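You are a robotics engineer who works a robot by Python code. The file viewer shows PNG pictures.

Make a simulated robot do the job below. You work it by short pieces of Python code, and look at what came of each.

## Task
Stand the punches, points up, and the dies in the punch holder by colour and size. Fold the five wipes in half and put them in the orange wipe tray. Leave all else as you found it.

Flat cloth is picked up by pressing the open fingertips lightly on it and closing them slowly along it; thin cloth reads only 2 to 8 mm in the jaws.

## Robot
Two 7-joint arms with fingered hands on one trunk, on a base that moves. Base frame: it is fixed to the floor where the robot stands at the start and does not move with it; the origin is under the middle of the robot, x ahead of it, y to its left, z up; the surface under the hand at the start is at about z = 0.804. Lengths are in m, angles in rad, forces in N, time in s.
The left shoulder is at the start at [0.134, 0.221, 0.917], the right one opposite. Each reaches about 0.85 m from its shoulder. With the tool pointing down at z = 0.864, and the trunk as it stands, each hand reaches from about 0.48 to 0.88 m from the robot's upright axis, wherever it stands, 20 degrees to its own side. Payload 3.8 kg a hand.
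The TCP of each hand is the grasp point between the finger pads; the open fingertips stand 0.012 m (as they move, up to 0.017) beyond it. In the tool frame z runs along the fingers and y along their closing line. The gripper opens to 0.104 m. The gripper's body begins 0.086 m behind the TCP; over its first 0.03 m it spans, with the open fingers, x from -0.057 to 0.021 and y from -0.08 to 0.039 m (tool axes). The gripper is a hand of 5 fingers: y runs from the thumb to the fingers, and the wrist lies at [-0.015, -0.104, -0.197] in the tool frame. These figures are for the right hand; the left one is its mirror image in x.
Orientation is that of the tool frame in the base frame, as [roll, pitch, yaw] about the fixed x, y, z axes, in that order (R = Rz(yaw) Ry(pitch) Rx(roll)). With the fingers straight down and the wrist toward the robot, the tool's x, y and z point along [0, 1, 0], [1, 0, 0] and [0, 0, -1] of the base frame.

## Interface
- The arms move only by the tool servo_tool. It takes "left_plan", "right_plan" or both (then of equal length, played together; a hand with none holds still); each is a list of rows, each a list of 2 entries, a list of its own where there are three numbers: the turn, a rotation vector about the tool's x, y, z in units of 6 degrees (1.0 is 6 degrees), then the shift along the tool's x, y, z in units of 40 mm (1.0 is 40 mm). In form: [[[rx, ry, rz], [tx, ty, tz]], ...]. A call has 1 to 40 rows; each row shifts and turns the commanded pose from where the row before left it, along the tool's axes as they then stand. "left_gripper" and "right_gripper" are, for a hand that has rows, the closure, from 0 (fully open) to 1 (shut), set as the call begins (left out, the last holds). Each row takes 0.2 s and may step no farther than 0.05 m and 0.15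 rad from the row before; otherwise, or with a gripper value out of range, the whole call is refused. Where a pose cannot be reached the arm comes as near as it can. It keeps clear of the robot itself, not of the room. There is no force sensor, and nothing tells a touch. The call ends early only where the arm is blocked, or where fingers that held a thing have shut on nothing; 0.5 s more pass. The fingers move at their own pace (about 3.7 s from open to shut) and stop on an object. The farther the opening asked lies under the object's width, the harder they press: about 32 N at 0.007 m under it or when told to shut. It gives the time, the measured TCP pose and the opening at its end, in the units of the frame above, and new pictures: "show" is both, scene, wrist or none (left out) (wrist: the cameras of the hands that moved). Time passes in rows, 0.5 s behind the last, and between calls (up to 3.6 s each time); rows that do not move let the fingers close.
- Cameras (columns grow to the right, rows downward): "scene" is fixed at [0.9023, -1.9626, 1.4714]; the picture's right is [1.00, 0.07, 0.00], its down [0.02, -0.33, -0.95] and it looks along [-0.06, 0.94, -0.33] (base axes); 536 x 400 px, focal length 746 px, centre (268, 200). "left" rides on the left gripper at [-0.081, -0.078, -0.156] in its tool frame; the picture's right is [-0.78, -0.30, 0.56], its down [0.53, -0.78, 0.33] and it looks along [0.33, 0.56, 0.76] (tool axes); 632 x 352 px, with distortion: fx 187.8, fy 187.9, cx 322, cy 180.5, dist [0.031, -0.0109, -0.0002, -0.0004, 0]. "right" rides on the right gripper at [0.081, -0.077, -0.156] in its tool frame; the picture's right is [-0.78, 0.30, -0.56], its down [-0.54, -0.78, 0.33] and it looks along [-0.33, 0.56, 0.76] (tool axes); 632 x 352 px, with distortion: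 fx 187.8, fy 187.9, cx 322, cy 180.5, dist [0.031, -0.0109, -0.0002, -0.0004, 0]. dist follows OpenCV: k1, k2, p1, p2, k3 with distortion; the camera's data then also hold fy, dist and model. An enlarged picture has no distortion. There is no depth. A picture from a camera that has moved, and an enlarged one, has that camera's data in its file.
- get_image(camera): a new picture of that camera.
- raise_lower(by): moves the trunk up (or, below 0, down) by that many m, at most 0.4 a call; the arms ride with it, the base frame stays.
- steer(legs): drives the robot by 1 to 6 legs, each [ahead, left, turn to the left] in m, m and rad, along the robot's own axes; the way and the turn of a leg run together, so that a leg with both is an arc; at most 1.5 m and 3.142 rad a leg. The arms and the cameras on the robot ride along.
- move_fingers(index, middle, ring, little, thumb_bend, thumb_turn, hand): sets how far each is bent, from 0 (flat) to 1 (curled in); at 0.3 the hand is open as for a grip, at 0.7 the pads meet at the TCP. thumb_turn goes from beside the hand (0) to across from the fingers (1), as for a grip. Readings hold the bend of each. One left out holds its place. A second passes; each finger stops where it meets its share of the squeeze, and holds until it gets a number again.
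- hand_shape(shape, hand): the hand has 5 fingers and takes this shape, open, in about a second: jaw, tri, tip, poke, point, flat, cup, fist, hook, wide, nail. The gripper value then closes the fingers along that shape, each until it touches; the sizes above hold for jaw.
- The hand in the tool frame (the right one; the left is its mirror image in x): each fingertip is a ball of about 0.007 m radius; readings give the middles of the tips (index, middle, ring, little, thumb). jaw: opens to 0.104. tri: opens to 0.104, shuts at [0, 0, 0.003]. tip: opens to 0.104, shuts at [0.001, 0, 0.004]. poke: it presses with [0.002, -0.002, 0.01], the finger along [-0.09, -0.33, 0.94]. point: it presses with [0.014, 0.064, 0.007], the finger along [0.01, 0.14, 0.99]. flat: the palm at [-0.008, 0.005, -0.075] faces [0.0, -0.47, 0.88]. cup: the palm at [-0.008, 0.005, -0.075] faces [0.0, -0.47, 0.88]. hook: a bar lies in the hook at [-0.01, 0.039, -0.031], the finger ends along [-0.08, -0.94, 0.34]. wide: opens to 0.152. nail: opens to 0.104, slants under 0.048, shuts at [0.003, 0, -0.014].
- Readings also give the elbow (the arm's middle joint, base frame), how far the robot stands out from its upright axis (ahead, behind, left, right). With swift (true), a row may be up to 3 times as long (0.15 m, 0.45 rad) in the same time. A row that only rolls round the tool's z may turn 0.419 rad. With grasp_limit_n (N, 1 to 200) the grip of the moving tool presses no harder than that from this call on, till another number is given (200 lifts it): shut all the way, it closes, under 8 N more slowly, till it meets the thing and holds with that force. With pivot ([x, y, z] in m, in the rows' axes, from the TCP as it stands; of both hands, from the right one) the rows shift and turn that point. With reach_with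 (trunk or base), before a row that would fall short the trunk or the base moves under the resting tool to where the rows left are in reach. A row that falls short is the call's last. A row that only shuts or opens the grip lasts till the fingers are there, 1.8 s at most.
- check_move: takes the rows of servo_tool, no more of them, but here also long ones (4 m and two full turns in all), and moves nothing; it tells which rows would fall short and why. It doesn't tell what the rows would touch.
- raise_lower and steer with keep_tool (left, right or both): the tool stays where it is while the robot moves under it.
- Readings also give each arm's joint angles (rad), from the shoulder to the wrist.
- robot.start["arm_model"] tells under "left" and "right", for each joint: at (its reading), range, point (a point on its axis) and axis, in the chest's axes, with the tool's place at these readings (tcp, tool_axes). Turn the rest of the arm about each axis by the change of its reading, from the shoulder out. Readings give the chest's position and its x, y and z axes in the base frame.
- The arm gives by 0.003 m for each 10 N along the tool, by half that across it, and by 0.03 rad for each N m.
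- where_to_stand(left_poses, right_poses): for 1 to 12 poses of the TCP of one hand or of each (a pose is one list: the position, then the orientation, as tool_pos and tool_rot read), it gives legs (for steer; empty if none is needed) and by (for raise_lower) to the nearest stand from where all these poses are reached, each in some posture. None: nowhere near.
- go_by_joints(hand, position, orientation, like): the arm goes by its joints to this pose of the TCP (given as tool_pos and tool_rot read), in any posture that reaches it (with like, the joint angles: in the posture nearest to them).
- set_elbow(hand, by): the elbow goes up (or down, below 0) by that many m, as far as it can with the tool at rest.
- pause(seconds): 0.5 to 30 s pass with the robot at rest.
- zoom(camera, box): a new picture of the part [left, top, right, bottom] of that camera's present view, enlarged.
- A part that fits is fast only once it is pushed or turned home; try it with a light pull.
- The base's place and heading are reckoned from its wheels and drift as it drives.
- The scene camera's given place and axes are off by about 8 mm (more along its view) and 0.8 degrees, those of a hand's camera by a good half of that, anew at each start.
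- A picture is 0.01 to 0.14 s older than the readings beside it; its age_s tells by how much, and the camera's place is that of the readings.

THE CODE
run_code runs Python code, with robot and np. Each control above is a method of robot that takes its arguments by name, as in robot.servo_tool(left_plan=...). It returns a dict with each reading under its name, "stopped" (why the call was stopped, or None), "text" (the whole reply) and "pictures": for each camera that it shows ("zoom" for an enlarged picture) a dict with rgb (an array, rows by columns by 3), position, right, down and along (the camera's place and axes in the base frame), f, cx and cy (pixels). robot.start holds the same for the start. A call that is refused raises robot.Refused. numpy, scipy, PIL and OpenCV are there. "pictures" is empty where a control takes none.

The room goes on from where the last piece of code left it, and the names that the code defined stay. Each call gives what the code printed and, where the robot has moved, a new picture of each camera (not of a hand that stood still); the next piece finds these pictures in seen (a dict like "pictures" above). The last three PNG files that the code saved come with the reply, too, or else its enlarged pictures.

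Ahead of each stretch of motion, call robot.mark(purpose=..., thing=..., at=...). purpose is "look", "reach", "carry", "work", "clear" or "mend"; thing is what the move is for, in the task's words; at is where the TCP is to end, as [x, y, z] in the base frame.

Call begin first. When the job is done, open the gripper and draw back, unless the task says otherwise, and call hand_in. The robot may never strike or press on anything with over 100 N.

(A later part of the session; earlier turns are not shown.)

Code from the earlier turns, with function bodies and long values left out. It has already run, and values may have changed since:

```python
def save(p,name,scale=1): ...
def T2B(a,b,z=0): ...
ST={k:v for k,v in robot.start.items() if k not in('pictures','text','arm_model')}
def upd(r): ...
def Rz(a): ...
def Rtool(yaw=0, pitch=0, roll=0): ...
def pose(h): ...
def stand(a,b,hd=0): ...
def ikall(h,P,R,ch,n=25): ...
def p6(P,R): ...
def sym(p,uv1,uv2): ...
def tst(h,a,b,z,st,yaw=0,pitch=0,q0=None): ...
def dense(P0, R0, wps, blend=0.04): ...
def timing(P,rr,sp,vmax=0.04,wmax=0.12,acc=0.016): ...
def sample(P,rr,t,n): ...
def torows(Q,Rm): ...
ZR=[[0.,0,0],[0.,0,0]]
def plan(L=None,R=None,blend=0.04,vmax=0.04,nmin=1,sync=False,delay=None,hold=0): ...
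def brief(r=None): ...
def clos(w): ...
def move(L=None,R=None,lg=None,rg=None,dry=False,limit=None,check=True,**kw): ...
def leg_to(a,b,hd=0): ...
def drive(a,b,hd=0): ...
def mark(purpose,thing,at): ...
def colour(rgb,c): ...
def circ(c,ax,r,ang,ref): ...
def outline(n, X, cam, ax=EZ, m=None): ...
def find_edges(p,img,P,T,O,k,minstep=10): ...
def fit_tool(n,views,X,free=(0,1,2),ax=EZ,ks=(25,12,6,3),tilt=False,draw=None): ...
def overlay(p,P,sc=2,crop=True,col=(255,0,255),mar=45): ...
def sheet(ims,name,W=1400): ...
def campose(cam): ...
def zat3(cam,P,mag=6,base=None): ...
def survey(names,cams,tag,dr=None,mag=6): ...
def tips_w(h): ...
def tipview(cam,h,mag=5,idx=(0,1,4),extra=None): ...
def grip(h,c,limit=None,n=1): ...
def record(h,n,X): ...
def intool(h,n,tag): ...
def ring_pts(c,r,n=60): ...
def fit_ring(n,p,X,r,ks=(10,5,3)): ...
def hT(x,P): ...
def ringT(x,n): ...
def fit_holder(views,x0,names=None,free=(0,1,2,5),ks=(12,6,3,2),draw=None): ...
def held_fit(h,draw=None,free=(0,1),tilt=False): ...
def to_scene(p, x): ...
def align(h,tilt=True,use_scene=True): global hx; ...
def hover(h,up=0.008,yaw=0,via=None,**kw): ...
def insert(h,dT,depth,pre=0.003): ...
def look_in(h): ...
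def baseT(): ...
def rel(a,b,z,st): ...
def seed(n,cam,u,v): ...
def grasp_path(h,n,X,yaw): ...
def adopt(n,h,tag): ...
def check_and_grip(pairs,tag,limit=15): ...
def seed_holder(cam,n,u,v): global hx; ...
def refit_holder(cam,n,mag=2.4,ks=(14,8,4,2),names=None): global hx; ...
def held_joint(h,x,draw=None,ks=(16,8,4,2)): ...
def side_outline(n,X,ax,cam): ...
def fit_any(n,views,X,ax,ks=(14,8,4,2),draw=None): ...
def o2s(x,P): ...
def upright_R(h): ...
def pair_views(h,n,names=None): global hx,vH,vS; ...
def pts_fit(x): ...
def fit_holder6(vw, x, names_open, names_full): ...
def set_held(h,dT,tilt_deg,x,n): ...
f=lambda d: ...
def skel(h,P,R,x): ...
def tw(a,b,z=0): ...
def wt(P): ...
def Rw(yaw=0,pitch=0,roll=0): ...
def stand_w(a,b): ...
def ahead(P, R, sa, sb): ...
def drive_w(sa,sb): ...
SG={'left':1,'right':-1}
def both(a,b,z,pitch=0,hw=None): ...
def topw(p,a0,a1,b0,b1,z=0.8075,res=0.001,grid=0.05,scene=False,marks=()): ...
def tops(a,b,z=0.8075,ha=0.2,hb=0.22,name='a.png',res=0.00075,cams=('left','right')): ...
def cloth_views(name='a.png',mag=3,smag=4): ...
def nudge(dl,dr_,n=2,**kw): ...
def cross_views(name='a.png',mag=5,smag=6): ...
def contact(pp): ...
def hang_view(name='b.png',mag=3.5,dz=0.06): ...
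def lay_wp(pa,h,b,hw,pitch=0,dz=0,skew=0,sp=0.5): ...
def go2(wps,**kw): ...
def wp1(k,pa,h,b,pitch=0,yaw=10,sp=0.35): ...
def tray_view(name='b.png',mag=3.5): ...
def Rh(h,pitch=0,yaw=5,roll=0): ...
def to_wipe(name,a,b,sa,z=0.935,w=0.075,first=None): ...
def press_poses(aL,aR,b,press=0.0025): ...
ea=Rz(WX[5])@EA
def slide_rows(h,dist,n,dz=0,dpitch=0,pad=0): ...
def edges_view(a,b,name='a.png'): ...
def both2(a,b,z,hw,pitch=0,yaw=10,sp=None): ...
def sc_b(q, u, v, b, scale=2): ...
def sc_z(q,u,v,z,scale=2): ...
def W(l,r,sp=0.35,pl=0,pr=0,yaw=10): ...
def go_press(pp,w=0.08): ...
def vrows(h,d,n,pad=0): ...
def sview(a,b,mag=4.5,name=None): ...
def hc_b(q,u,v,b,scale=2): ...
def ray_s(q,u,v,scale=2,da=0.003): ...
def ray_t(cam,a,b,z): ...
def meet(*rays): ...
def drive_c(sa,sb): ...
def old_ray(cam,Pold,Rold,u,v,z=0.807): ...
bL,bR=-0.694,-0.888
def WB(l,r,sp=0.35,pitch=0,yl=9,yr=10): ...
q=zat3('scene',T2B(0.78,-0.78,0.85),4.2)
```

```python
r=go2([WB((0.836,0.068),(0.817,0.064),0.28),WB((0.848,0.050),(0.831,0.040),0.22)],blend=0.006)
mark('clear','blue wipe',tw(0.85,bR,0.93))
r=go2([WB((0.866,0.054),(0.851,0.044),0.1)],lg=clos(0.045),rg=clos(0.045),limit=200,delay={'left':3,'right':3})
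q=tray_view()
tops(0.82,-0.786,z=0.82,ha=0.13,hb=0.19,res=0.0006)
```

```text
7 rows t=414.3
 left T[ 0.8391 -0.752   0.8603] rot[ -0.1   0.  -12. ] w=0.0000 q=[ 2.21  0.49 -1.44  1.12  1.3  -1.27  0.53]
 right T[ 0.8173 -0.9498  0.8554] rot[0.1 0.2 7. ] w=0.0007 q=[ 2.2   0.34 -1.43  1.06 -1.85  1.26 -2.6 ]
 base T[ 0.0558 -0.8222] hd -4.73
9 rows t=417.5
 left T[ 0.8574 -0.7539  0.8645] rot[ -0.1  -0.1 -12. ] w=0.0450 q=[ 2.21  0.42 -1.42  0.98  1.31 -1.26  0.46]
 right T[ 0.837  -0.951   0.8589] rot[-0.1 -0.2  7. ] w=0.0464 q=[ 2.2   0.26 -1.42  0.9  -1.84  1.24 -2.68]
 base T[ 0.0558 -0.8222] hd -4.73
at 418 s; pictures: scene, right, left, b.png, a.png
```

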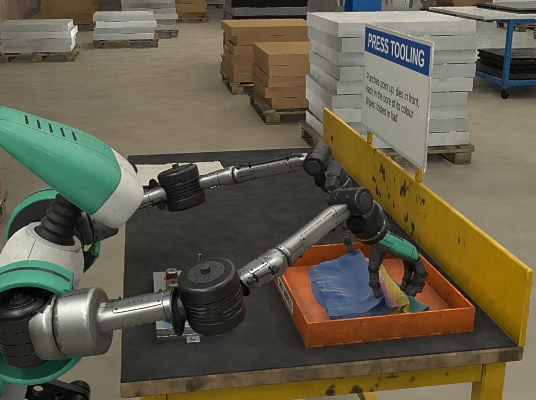

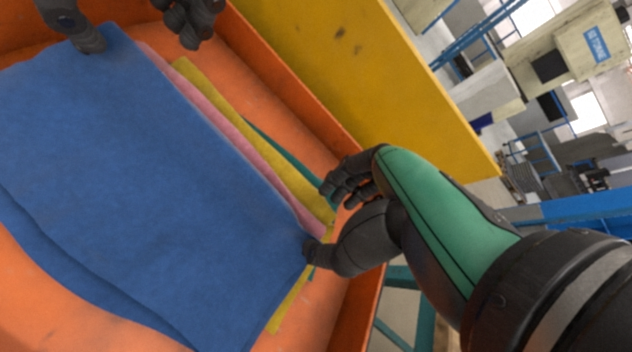

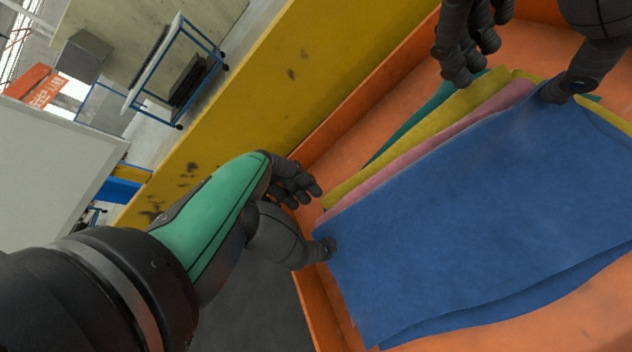

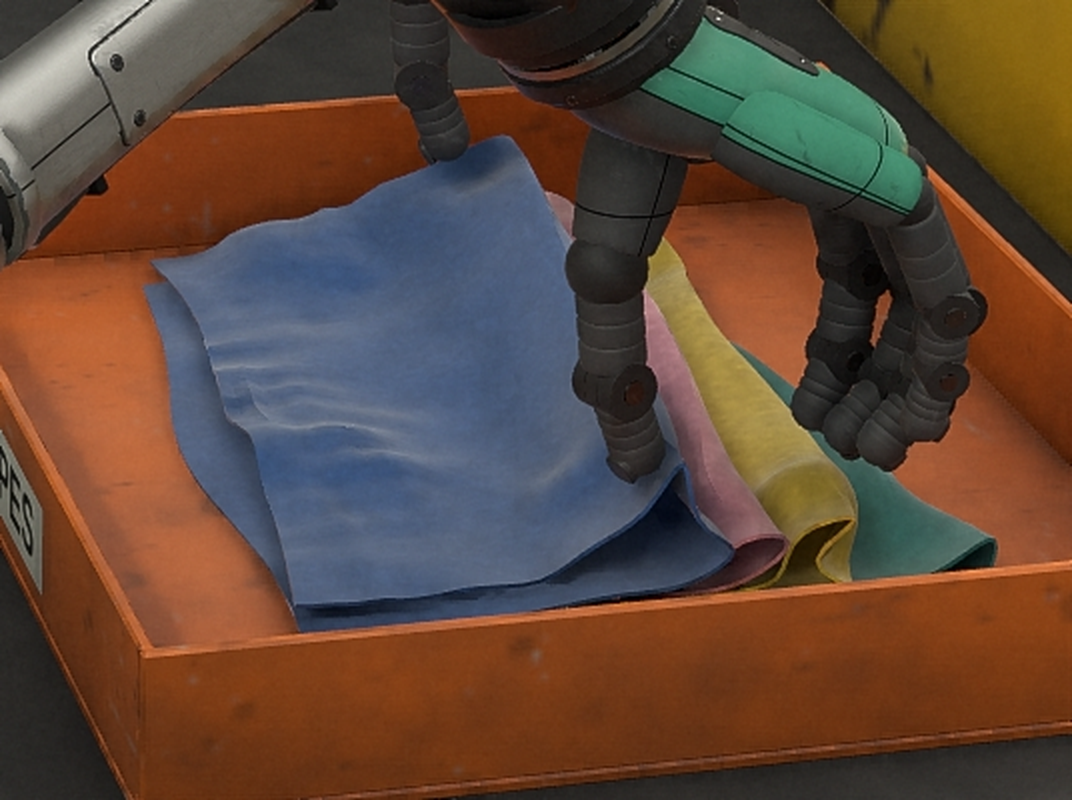

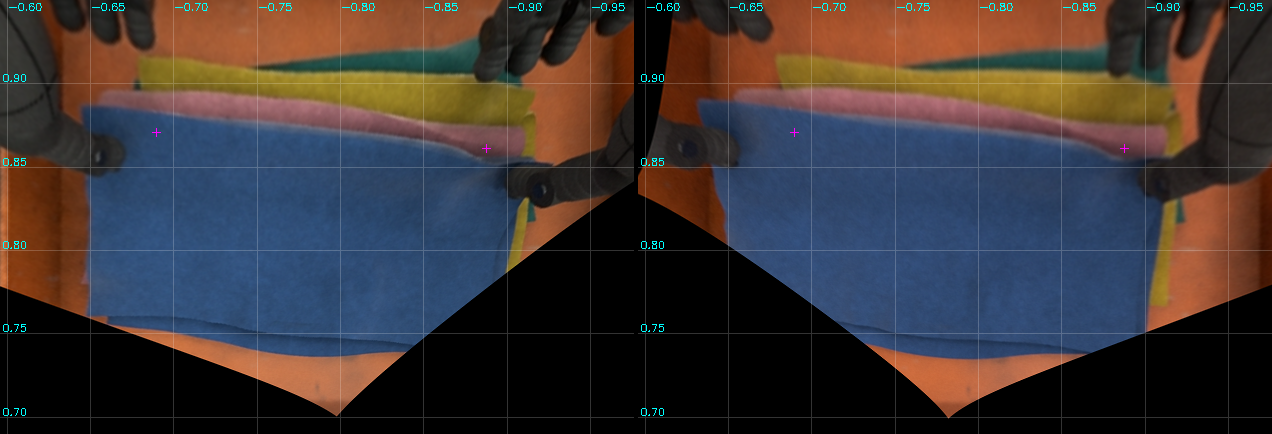

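```python
PL,RL=pose('left');PR,RR=pose('right')
hv=both(0.525,0.175,0.94);hv={h:ahead(*hv[h],-0.015,0.175) for h in SG}
mark('clear','blue wipe',hv['right'][0])
r=move(L=[(PL+[0,0,0.075],RL,0.5),(*hv['left'],0.9)],R=[(PR+[0,0,0.075],RR,0.5),(*hv['right'],0.9)],blend=0.03,sync=True,lg=clos(0.066),rg=clos(0.066))
if r:
    qt=tray_view('c.png')
    mark('reach','white wipe',tw(0.525,0.073,0.817))
    drive_w(-0.015,0.165)
    print([wt(pose(h)[0]) for h in SG]);tops(0.53,0.175,z=0.8065,ha=0.19,hb=0.19,res=0.0006)
```

```text
13 rows t=420.6
 left T[ 0.6023 -0.7638  0.9384] rot[ 0.3 -0.1 -9.9] w=0.0652 q=[ 2.43  0.82 -1.31  2.01  1.47 -1.67  1.09]
 right T[ 0.5864 -0.9684  0.9399] rot[ 0.1 -0.   0.3] w=0.0644 q=[ 2.42  0.8  -1.3   2.   -1.68  1.67 -2.05]
 base T[ 0.0558 -0.8222] hd -4.73
t=425.9
 left T[0.5573 0.2292 0.9388] rot[ 0.3 -0.1 -8.6] w=0.0652 q=[ 2.43  0.82 -1.31  2.01  1.47 -1.67  1.09]
 right T[0.5462 0.0248 0.9399] rot[0.1 0.1 1.8] w=0.0644 q=[ 2.42  0.8  -1.3   2.   -1.68  1.67 -2.05]
 base T[0.0147 0.1542] hd -3.35
[array([0.5178, 0.2754, 0.9388]), array([0.5177, 0.0707, 0.9399])]
at 426 s; pictures: scene, right, left, c.png, a.png
```

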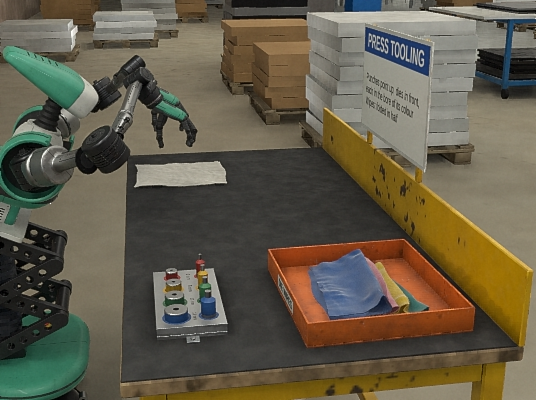

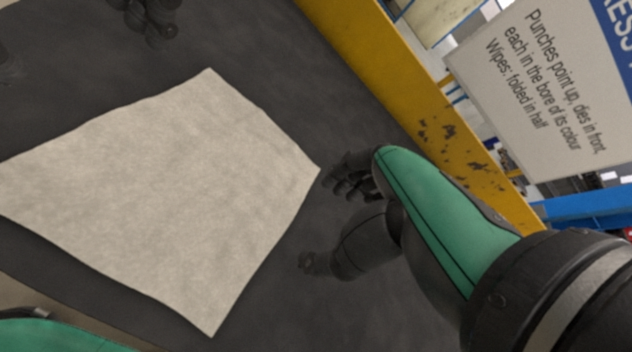

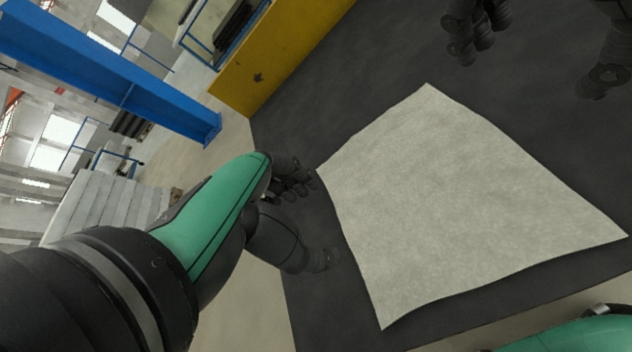

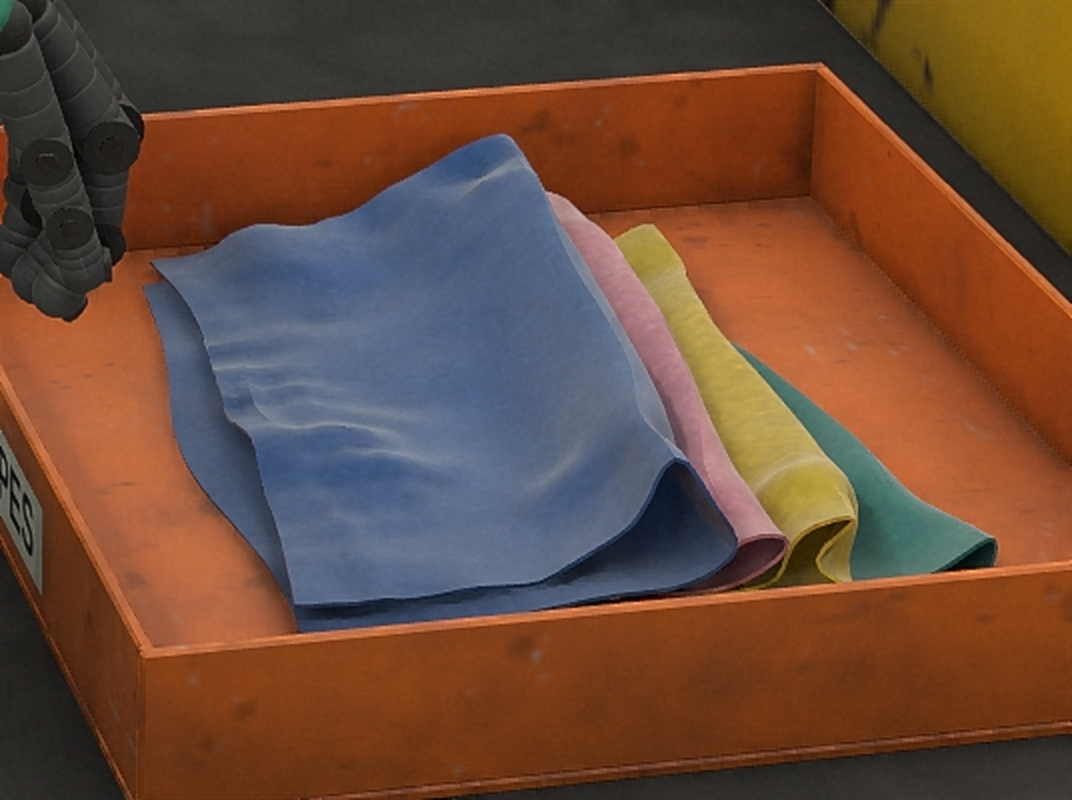

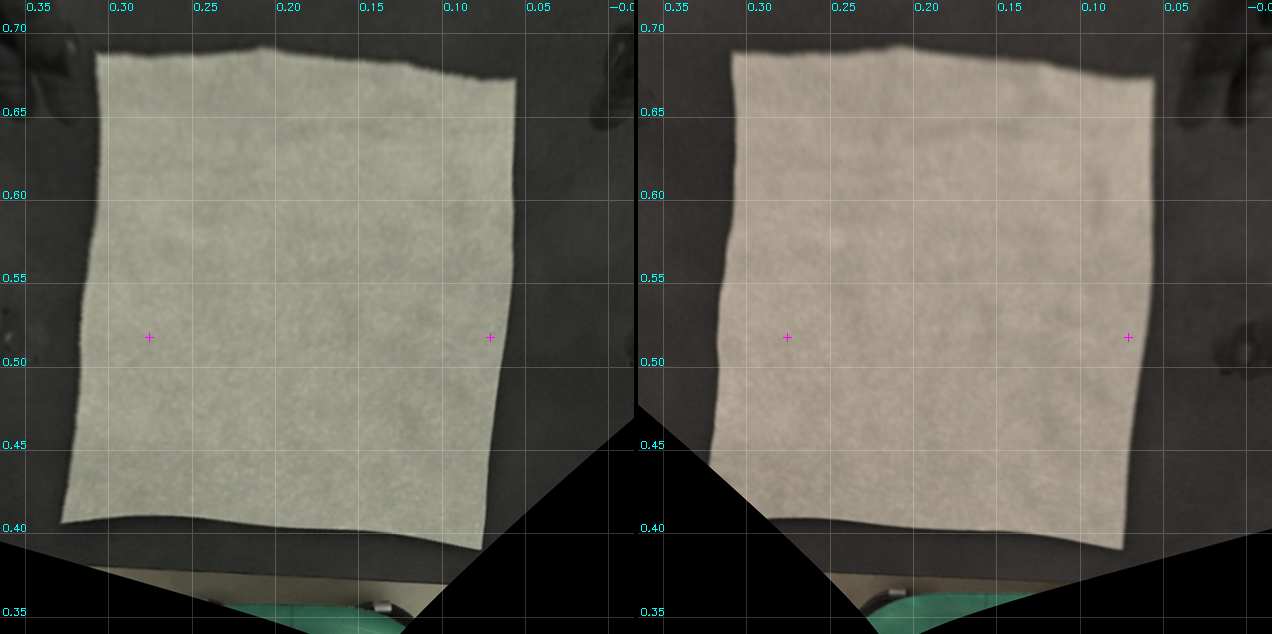

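```python
pp={'left':(tw(0.554,0.289,0.8138),Rh('left',0.9,8.5)),'right':(tw(0.541,0.085,0.8170),Rh('right',0.8,1.5))}
mark('reach','white wipe',pp['right'][0])
r=go_press(pp,0.066);contact(pp);cross_views('b.png',3,4);edges_view(0.54,0.187)
```

```text
10 rows t=429.2
 left T[0.5943 0.2408 0.8148] rot[  0.1  -0.9 -11.4] w=0.0695 q=[ 2.2   0.94 -1.46  2.12  1.21 -1.41  1.07]
 right T[0.5701 0.0388 0.8182] rot[ 0.1 -0.9 -1.6] w=0.0652 q=[ 2.22  0.8  -1.46  2.12 -1.96  1.52 -1.86]
 base T[0.0148 0.1543] hd -3.35
left off aim mm [ 0.  -0.1  1. ] turn (tool xyz) deg [-0.    0.04 -0.22] [0.45, 0.45, 0.45, 0.46, 0.42, 1.0] [[-5.9, 40.1, 3.8], [10.6, 39.6, 3.7], [26.6, 39.8, -0.2], [42.5, 38.8, -11.0], [0.4, -41.6, 4.7]]
right off aim mm [-0.2  0.9  1.2] turn (tool xyz) deg [-0.09  0.14  0.04] [0.45, 0.45, 0.45, 0.44, 0.45, 1.0] [[5.9, 40.1, 3.8], [-11.1, 39.9, 2.9], [-27.0, 40.3, -0.2], [-43.1, 42.9, -11.9], [-0.3, -41.5, 2.5]]
at 429 s; pictures: scene, right, left, b.png, a.png
```

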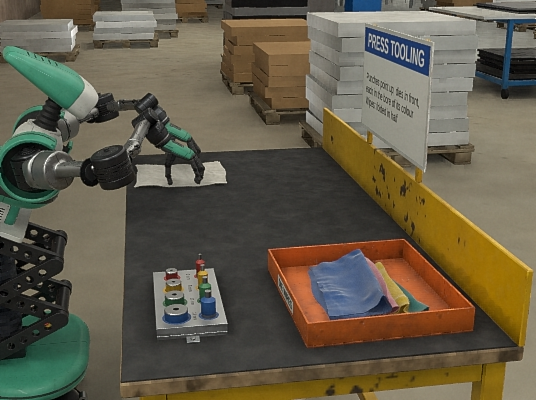

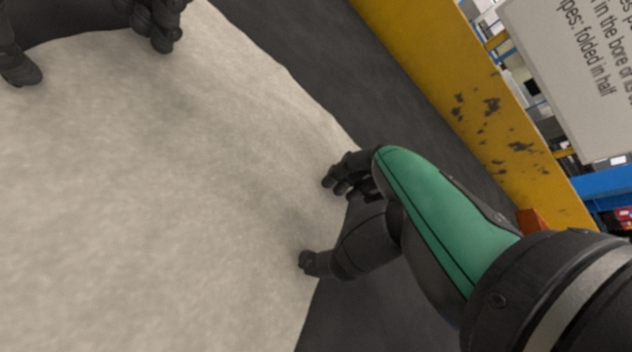

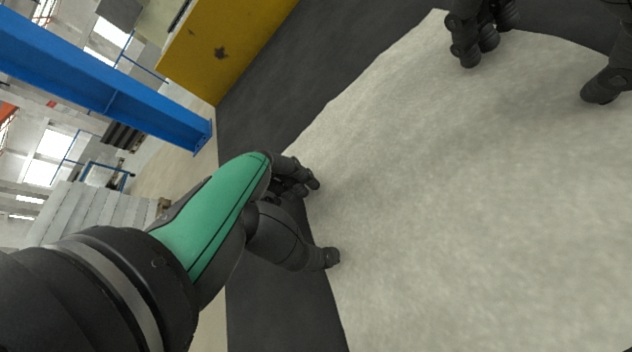

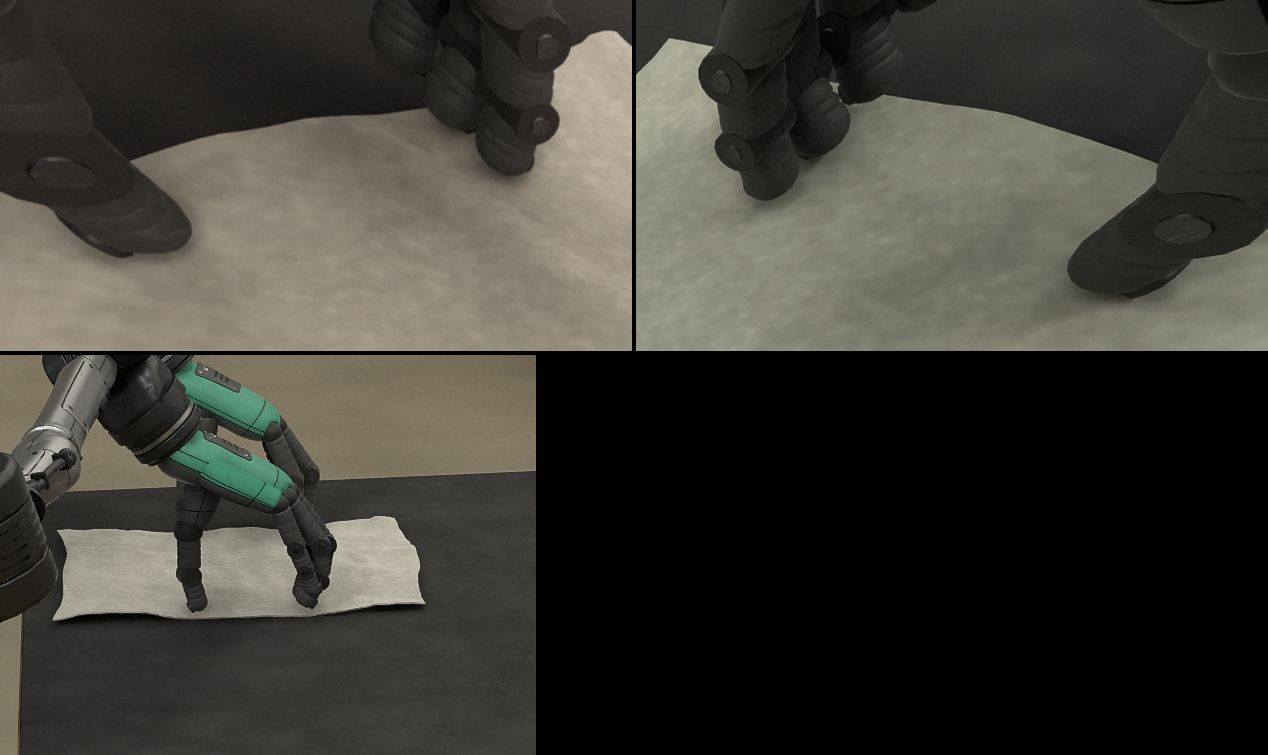

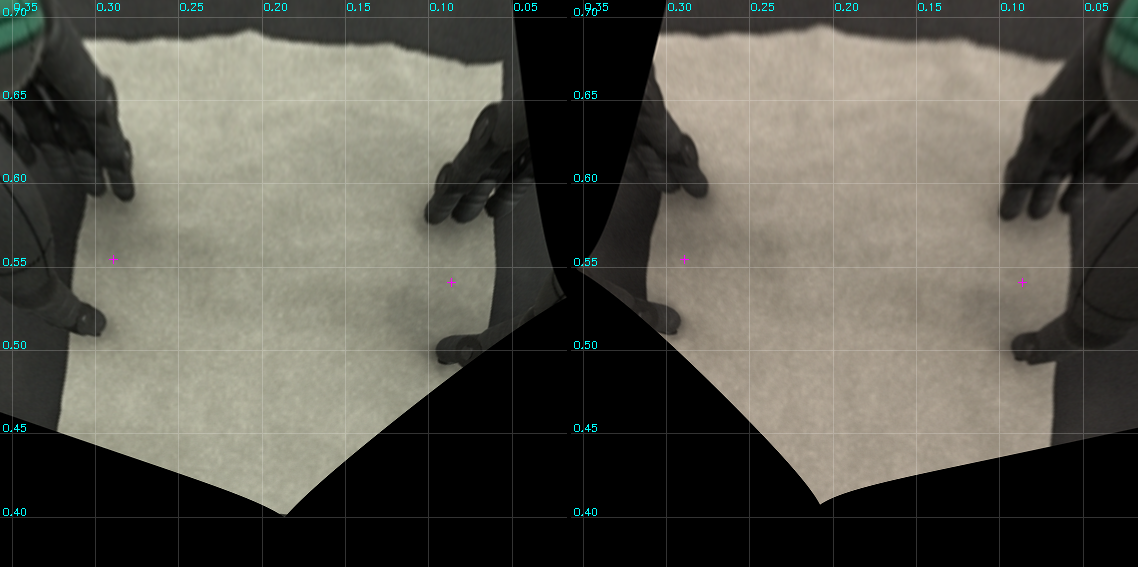

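```python
mark('work','white wipe',pose('right')[0])
q0=sview(0.54,0.19)
r=upd(robot.servo_tool(left_plan=[ZR]*8,right_plan=[ZR]*8,left_gripper=1.0,right_gripper=1.0,grasp_limit_n=7));brief(r)
if r.get('stopped'): print(r['text'][:100])
contact(pp);cross_views('b.png',3,5);edges_view(0.54,0.187)
q1=sview(0.54,0.19);sheet([q0['rgb'],q1['rgb']],'c.png')
```

```text
t=433.8
 left T[0.5941 0.2406 0.8144] rot[  0.1  -1.1 -11.4] w=0.0018 q=[ 2.2   0.94 -1.46  2.13  1.21 -1.41  1.07]
 right T[0.5705 0.0387 0.8188] rot[-0.  -0.9 -1.5] w=0.0029 q=[ 2.22  0.8  -1.46  2.12 -1.96  1.52 -1.87]
 base T[0.0148 0.1543] hd -3.35
left off aim mm [-0.1 -0.3  0.6] turn (tool xyz) deg [-0.23  0.04 -0.22] [0.71, 0.72, 0.72, 0.44, 0.66, 1.0] [[-5.1, 4.5, 3.2], [9.8, 0.1, 4.5], [27.0, -1.3, 0.2], [43.2, 42.4, -12.4], [-1.6, -8.8, 1.9]]
right off aim mm [0.3 0.8 1.8] turn (tool xyz) deg [-0.09  0.02 -0.08] [0.72, 0.71, 0.72, 0.72, 0.62, 1.0] [[5.7, -3.3, 1.6], [-10.9, 0.6, 4.0], [-27.1, 0.2, 0.0], [-43.1, 1.3, -12.2], [1.1, -17.5, 2.2]]
at 434 s; pictures: scene, right, left, b.png, a.png, c.png
```

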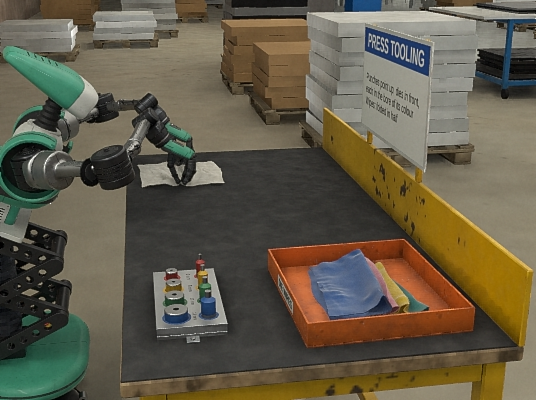

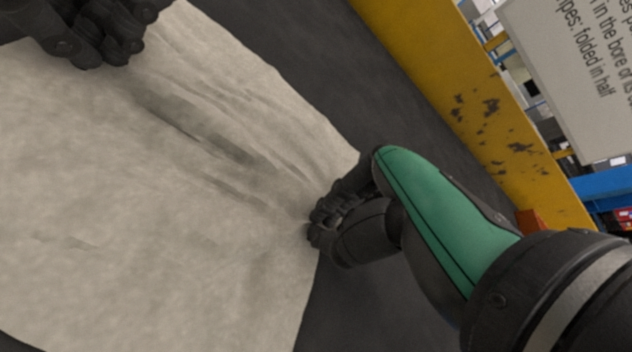

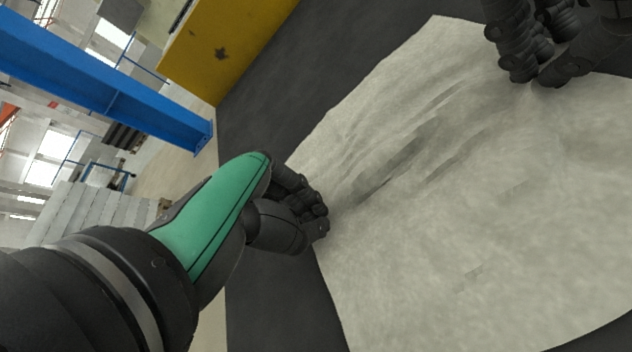

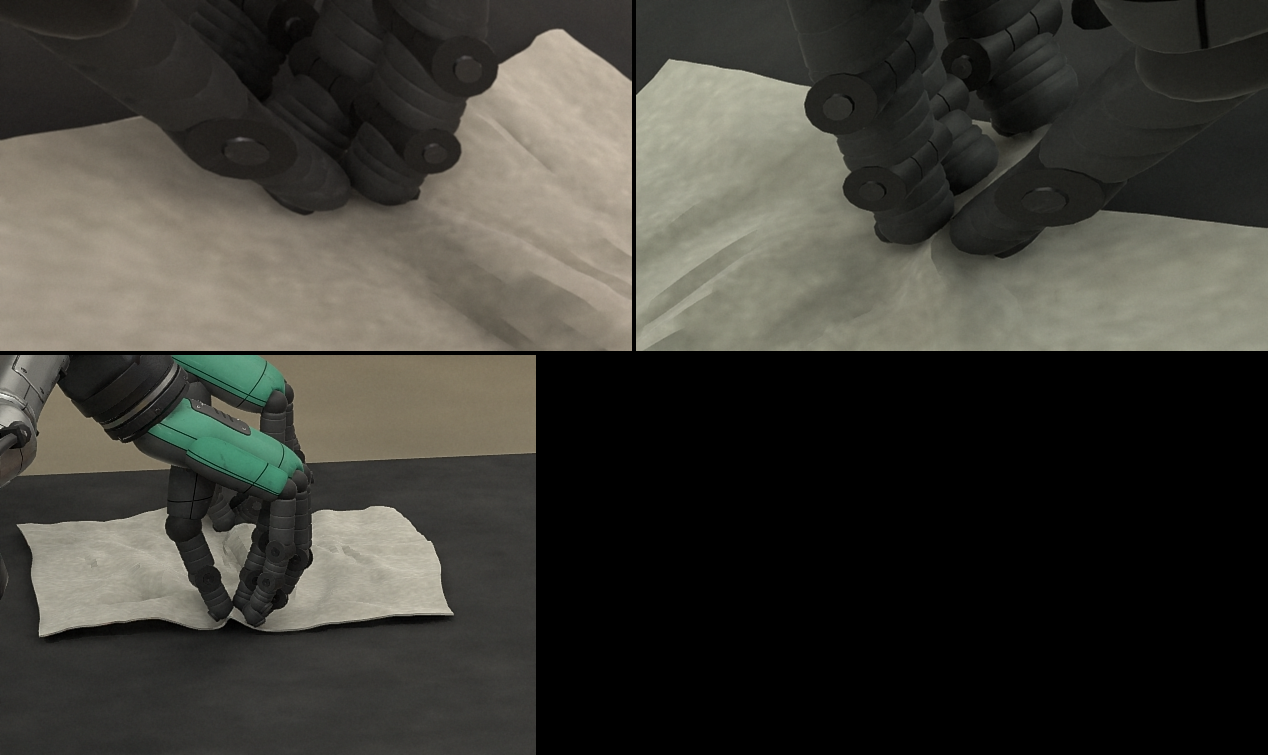

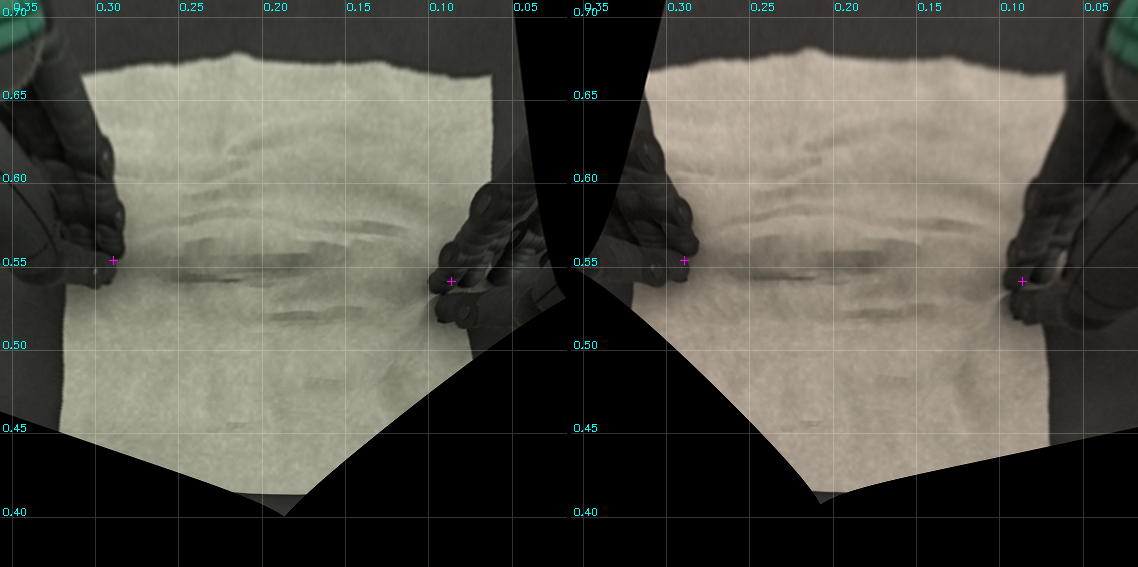

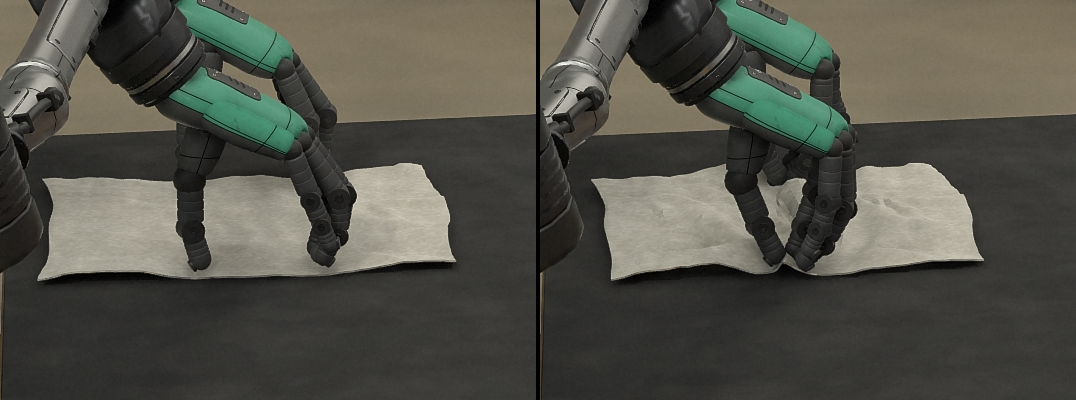

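```python
PL,RL=pose('left');PR,RR=pose('right')
mark('mend','white wipe',PL+[0,0,0.025])
r=move(L=[(PL+[0,0,0.026],Rh('left',1.5,8.5),0.2)],R=[(PR+[0,0,0.024],RR,0.15)],lg=clos(0.066),rg=1.0,limit=20,delay={'right':4},hold=1)
print(ST['left_fingertips'],ST['right_fingertips'])
cross_views('b.png',2.5,5);edges_view(0.54,0.187)
```

```text
10 rows t=436.1
 left T[0.5945 0.2413 0.8395] rot[  0.1  -1.4 -11.8] w=0.0662 q=[ 2.23  0.93 -1.41  2.1   1.26 -1.44  1.04]
 right T[0.5703 0.039  0.8411] rot[-0.  -0.8 -1.6] w=0.0000 q=[ 2.27  0.79 -1.44  2.1  -1.9   1.55 -1.88]
 base T[0.0148 0.1543] hd -3.35
[[-0.0062, 0.0404, 0.0044], [0.0109, 0.0404, 0.0042], [0.0279, 0.041, 0.0001], [0.0432, 0.0424, -0.0124], [0.0006, -0.0411, 0.0036]] [[0.0067, -0.0003, 0.0028], [-0.0089, -0.0005, 0.004], [-0.0271, 0.0002, 0.0], [-0.0431, 0.0013, -0.0122], [0.002, -0.0152, 0.0021]]
at 436 s; pictures: scene, right, left, b.png, a.png
```

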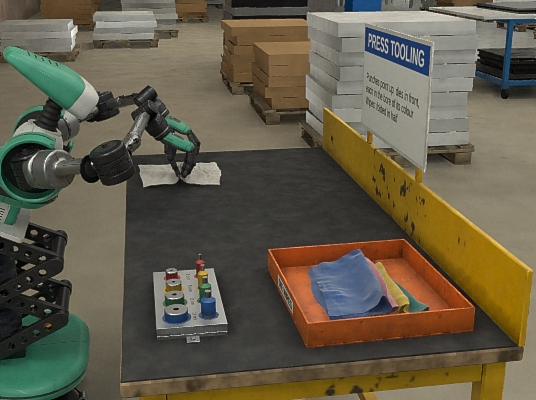

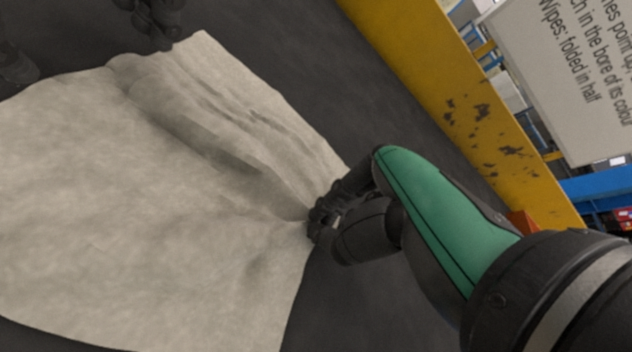

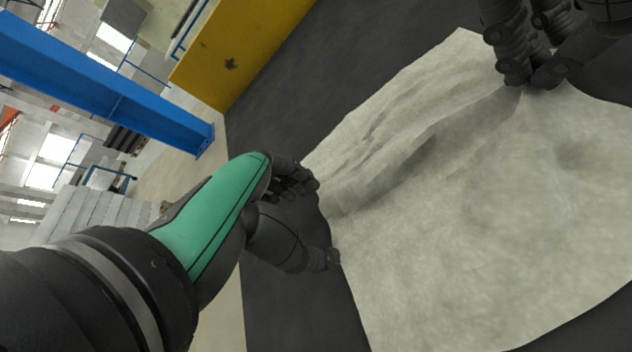

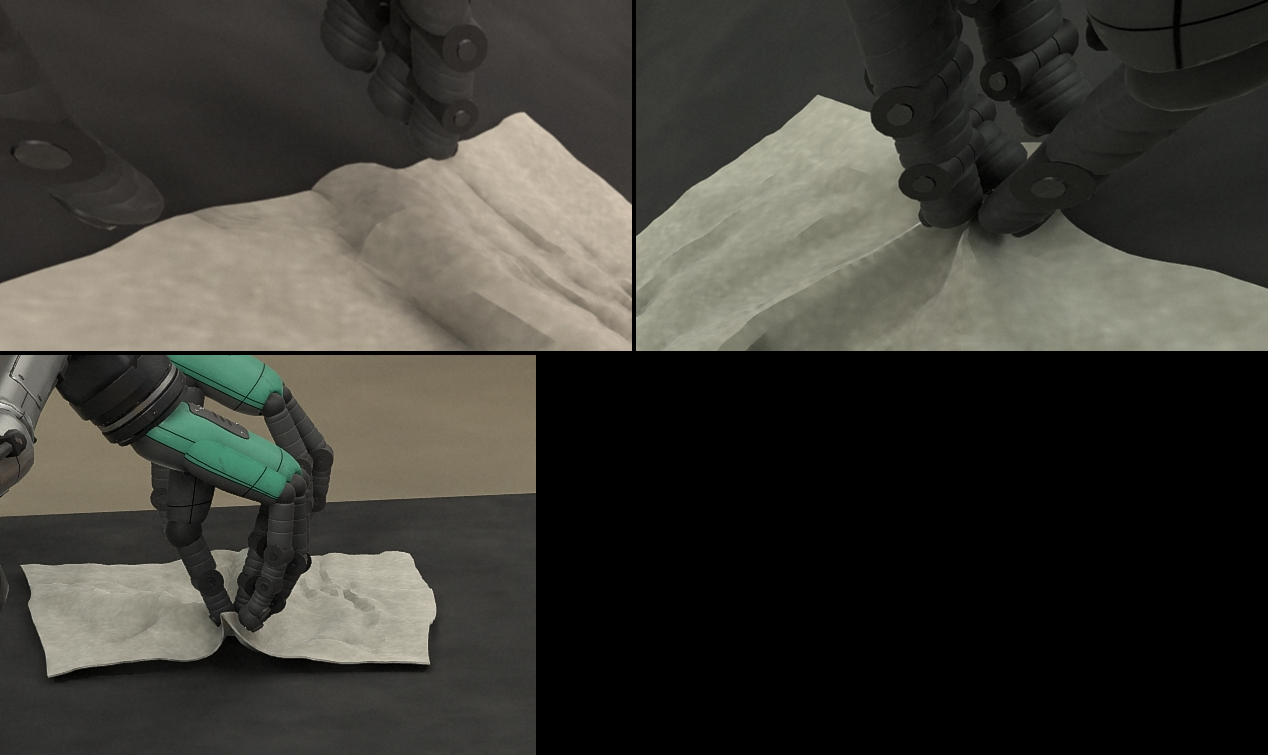

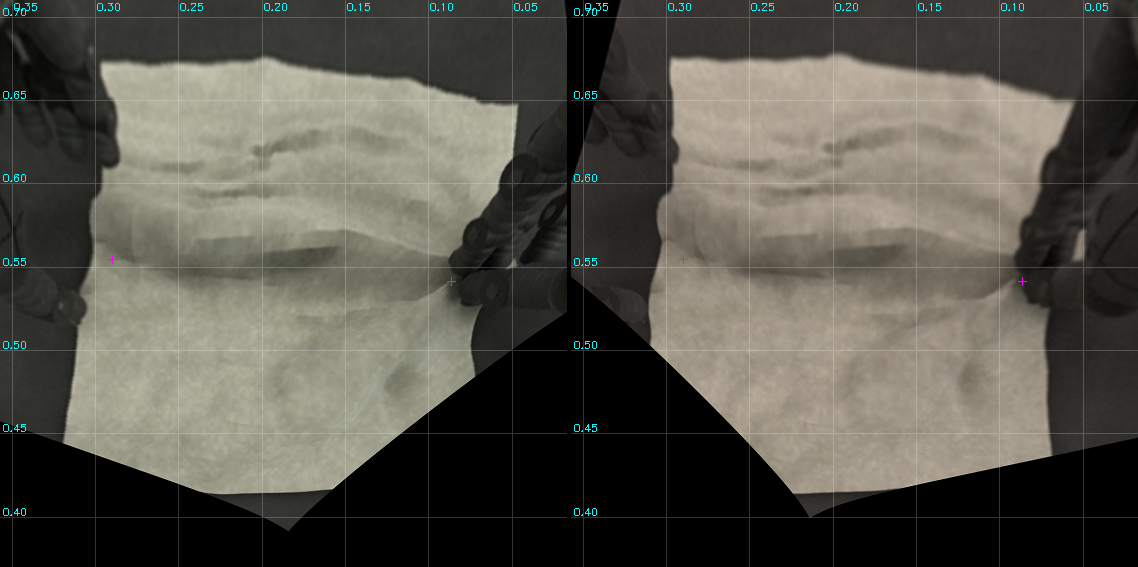

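```python
Pl=tw(0.548,0.283,0.8128);Rl=Rh('left',1.4,12.5)
mark('mend','white wipe',Pl)
r=move(L=[(Pl+[0,0,0.013],Rl,0.25),(Pl,Rl,0.12)],lg=clos(0.08),blend=0.004,limit=200)
pp['left']=(Pl,Rl);contact(pp)
q0=sview(0.54,0.19)
save(zat3('right',Pl,2.4),'c.png',1.4)
mark('work','white wipe',Pl)
r=upd(robot.servo_tool(left_plan=[ZR]*6,left_gripper=clos(0.035),grasp_limit_n=7));brief(r)
if r.get('stopped'): print(r['text'][:100])
contact(pp);save(zat3('right',Pl,2.4),'b.png',1.4);edges_view(0.54,0.187)
```

```text
6 rows t=437.6
 left T[0.5881 0.2346 0.8145] rot[ -0.   -1.4 -15.5] w=0.0792 q=[ 2.2   0.96 -1.45  2.15  1.23 -1.37  1.02]
 right T[0.57   0.0382 0.8416] rot[ 0.1 -0.8 -1.6] w=0.0000 q=[ 2.27  0.8  -1.44  2.09 -1.9   1.54 -1.89]
 base T[0.0148 0.1543] hd -3.35
left off aim mm [ 0.3 -0.6  1.7] turn (tool xyz) deg [-0.04 -0.13 -0.04] [0.39, 0.4, 0.39, 0.41, 0.4, 0.99] [[-5.8, 46.0, 4.0], [11.5, 47.1, 3.8], [27.7, 47.9, -0.1], [42.3, 47.6, -14.1], [-0.3, -46.6, 3.4]]
right off aim mm [-0.2  0.3 24.6] turn (tool xyz) deg [-0.04  0.14  0.04] [0.71, 0.72, 0.72, 0.72, 0.63, 1.0] [[6.7, -0.3, 2.8], [-8.9, -0.5, 4.0], [-27.1, 0.2, 0.0], [-43.1, 1.3, -12.2], [2.0, -15.2, 2.1]]
t=440.0
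 left T[0.5876 0.2346 0.8148] rot[ -0.   -1.4 -15.5] w=0.0284 q=[ 2.2   0.96 -1.45  2.15  1.23 -1.37  1.02]
 right T[0.5699 0.0381 0.8416] rot[ 0.1 -0.8 -1.6] w=0.0000 q=[ 2.27  0.8  -1.44  2.09 -1.9   1.54 -1.89]
 base T[0.0148 0.1543] hd -3.35
left off aim mm [-0.3 -0.7  2. ] turn (tool xyz) deg [-0.04 -0.13 -0.04] [0.61, 0.61, 0.64, 0.64, 0.58, 1.0] [[-6.6, 18.3, 3.2], [11.7, 19.1, 2.6], [28.5, 15.4, -0.2], [42.7, 16.8, -11.7], [0.4, -21.7, 3.4]]
right off aim mm [-0.3  0.3 24.6] turn (tool xyz) deg [-0.04  0.14  0.04] [0.71, 0.72, 0.72, 0.72, 0.63, 1.0] [[6.7, -0.3, 2.8], [-8.9, -0.5, 4.0], [-27.1, 0.2, 0.0], [-43.1, 1.3, -12.2], [2.0, -15.2, 2.1]]
at 440 s; pictures: scene, left, c.png, b.png, a.png
```

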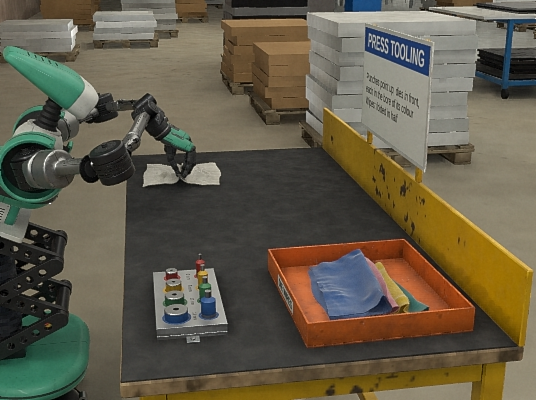

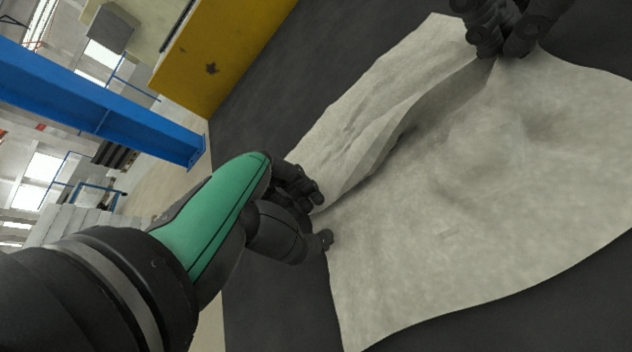

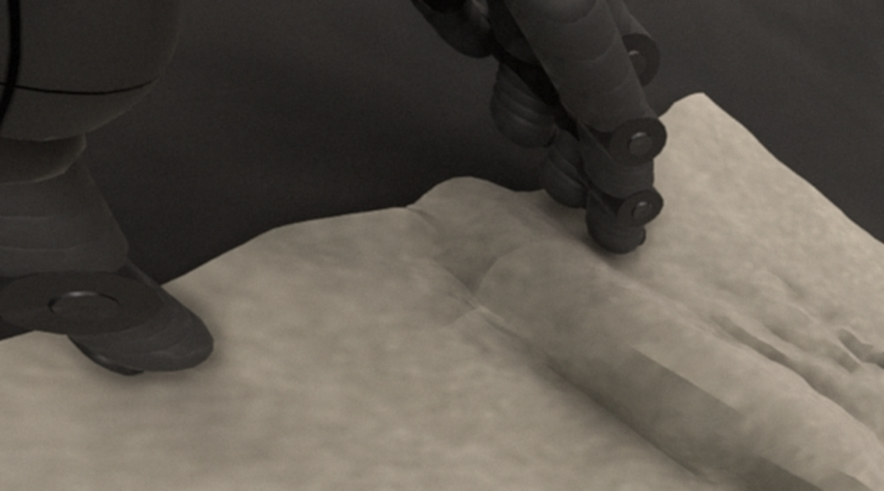

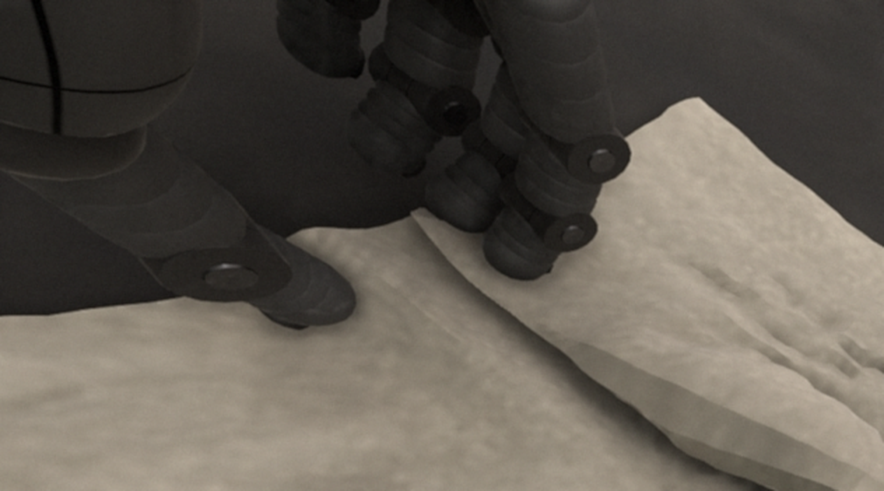

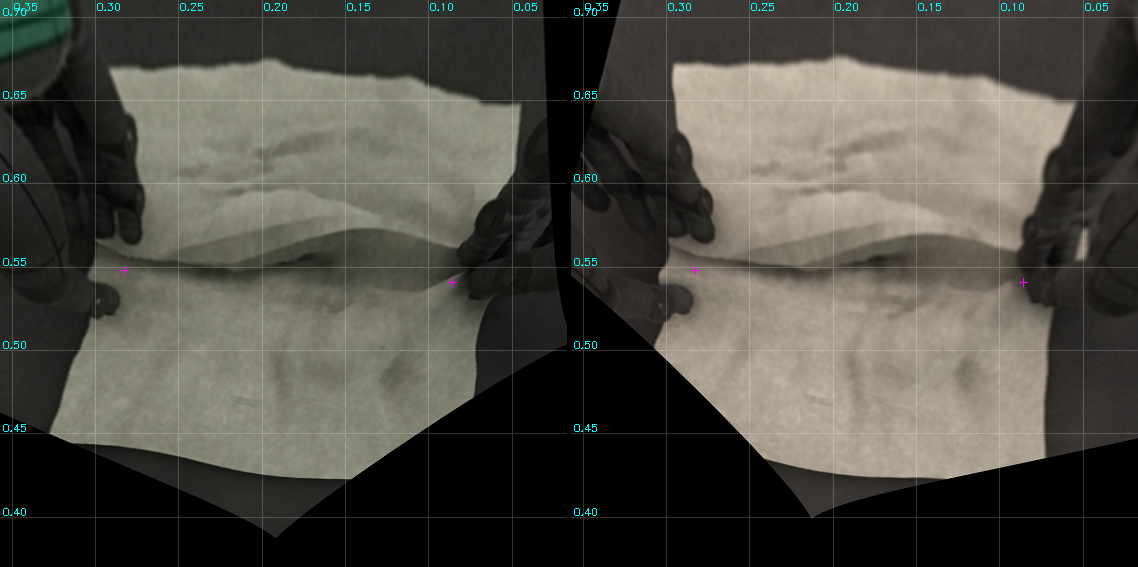

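```python
mark('mend','white wipe',Pl-ea*0.012)
r=upd(robot.servo_tool(left_plan=[ZR]*8+vrows('left',-ea*0.012,4,2),left_gripper=clos(0.10),grasp_limit_n=200));brief(r)
if r.get('stopped'): print(r['text'][:100])
pp['left']=(Pl-ea*0.012,Rl)
contact(pp);save(zat3('right',Pl,2.2),'b.png',1.4);edges_view(0.54,0.187)
```

```text
t=443.6
 left T[0.577  0.236  0.8143] rot[  0.1  -1.2 -15.7] w=0.0940 q=[ 2.2   0.97 -1.44  2.18  1.23 -1.38  1.03]
 right T[0.5702 0.0382 0.8413] rot[ 0.1 -0.8 -1.6] w=0.0000 q=[ 2.27  0.8  -1.44  2.09 -1.9   1.54 -1.89]
 base T[0.0148 0.1543] hd -3.35
left off aim mm [1.  0.1 1.5] turn (tool xyz) deg [ 0.19 -0.08  0.07] [0.34, 0.35, 0.39, 0.4, 0.35, 0.98] [[-6.0, 50.9, 4.3], [10.8, 53.6, 4.3], [26.8, 48.4, -1.0], [43.1, 48.7, -15.2], [0.9, -51.4, 3.3]]
right off aim mm [-0.   0.3 24.3] turn (tool xyz) deg [-0.04  0.14  0.04] [0.71, 0.72, 0.72, 0.72, 0.63, 1.0] [[6.7, -0.3, 2.8], [-8.9, -0.5, 4.0], [-27.1, 0.2, 0.0], [-43.1, 1.3, -12.2], [2.0, -15.2, 2.1]]
at 444 s; pictures: scene, left, b.png, a.png
```

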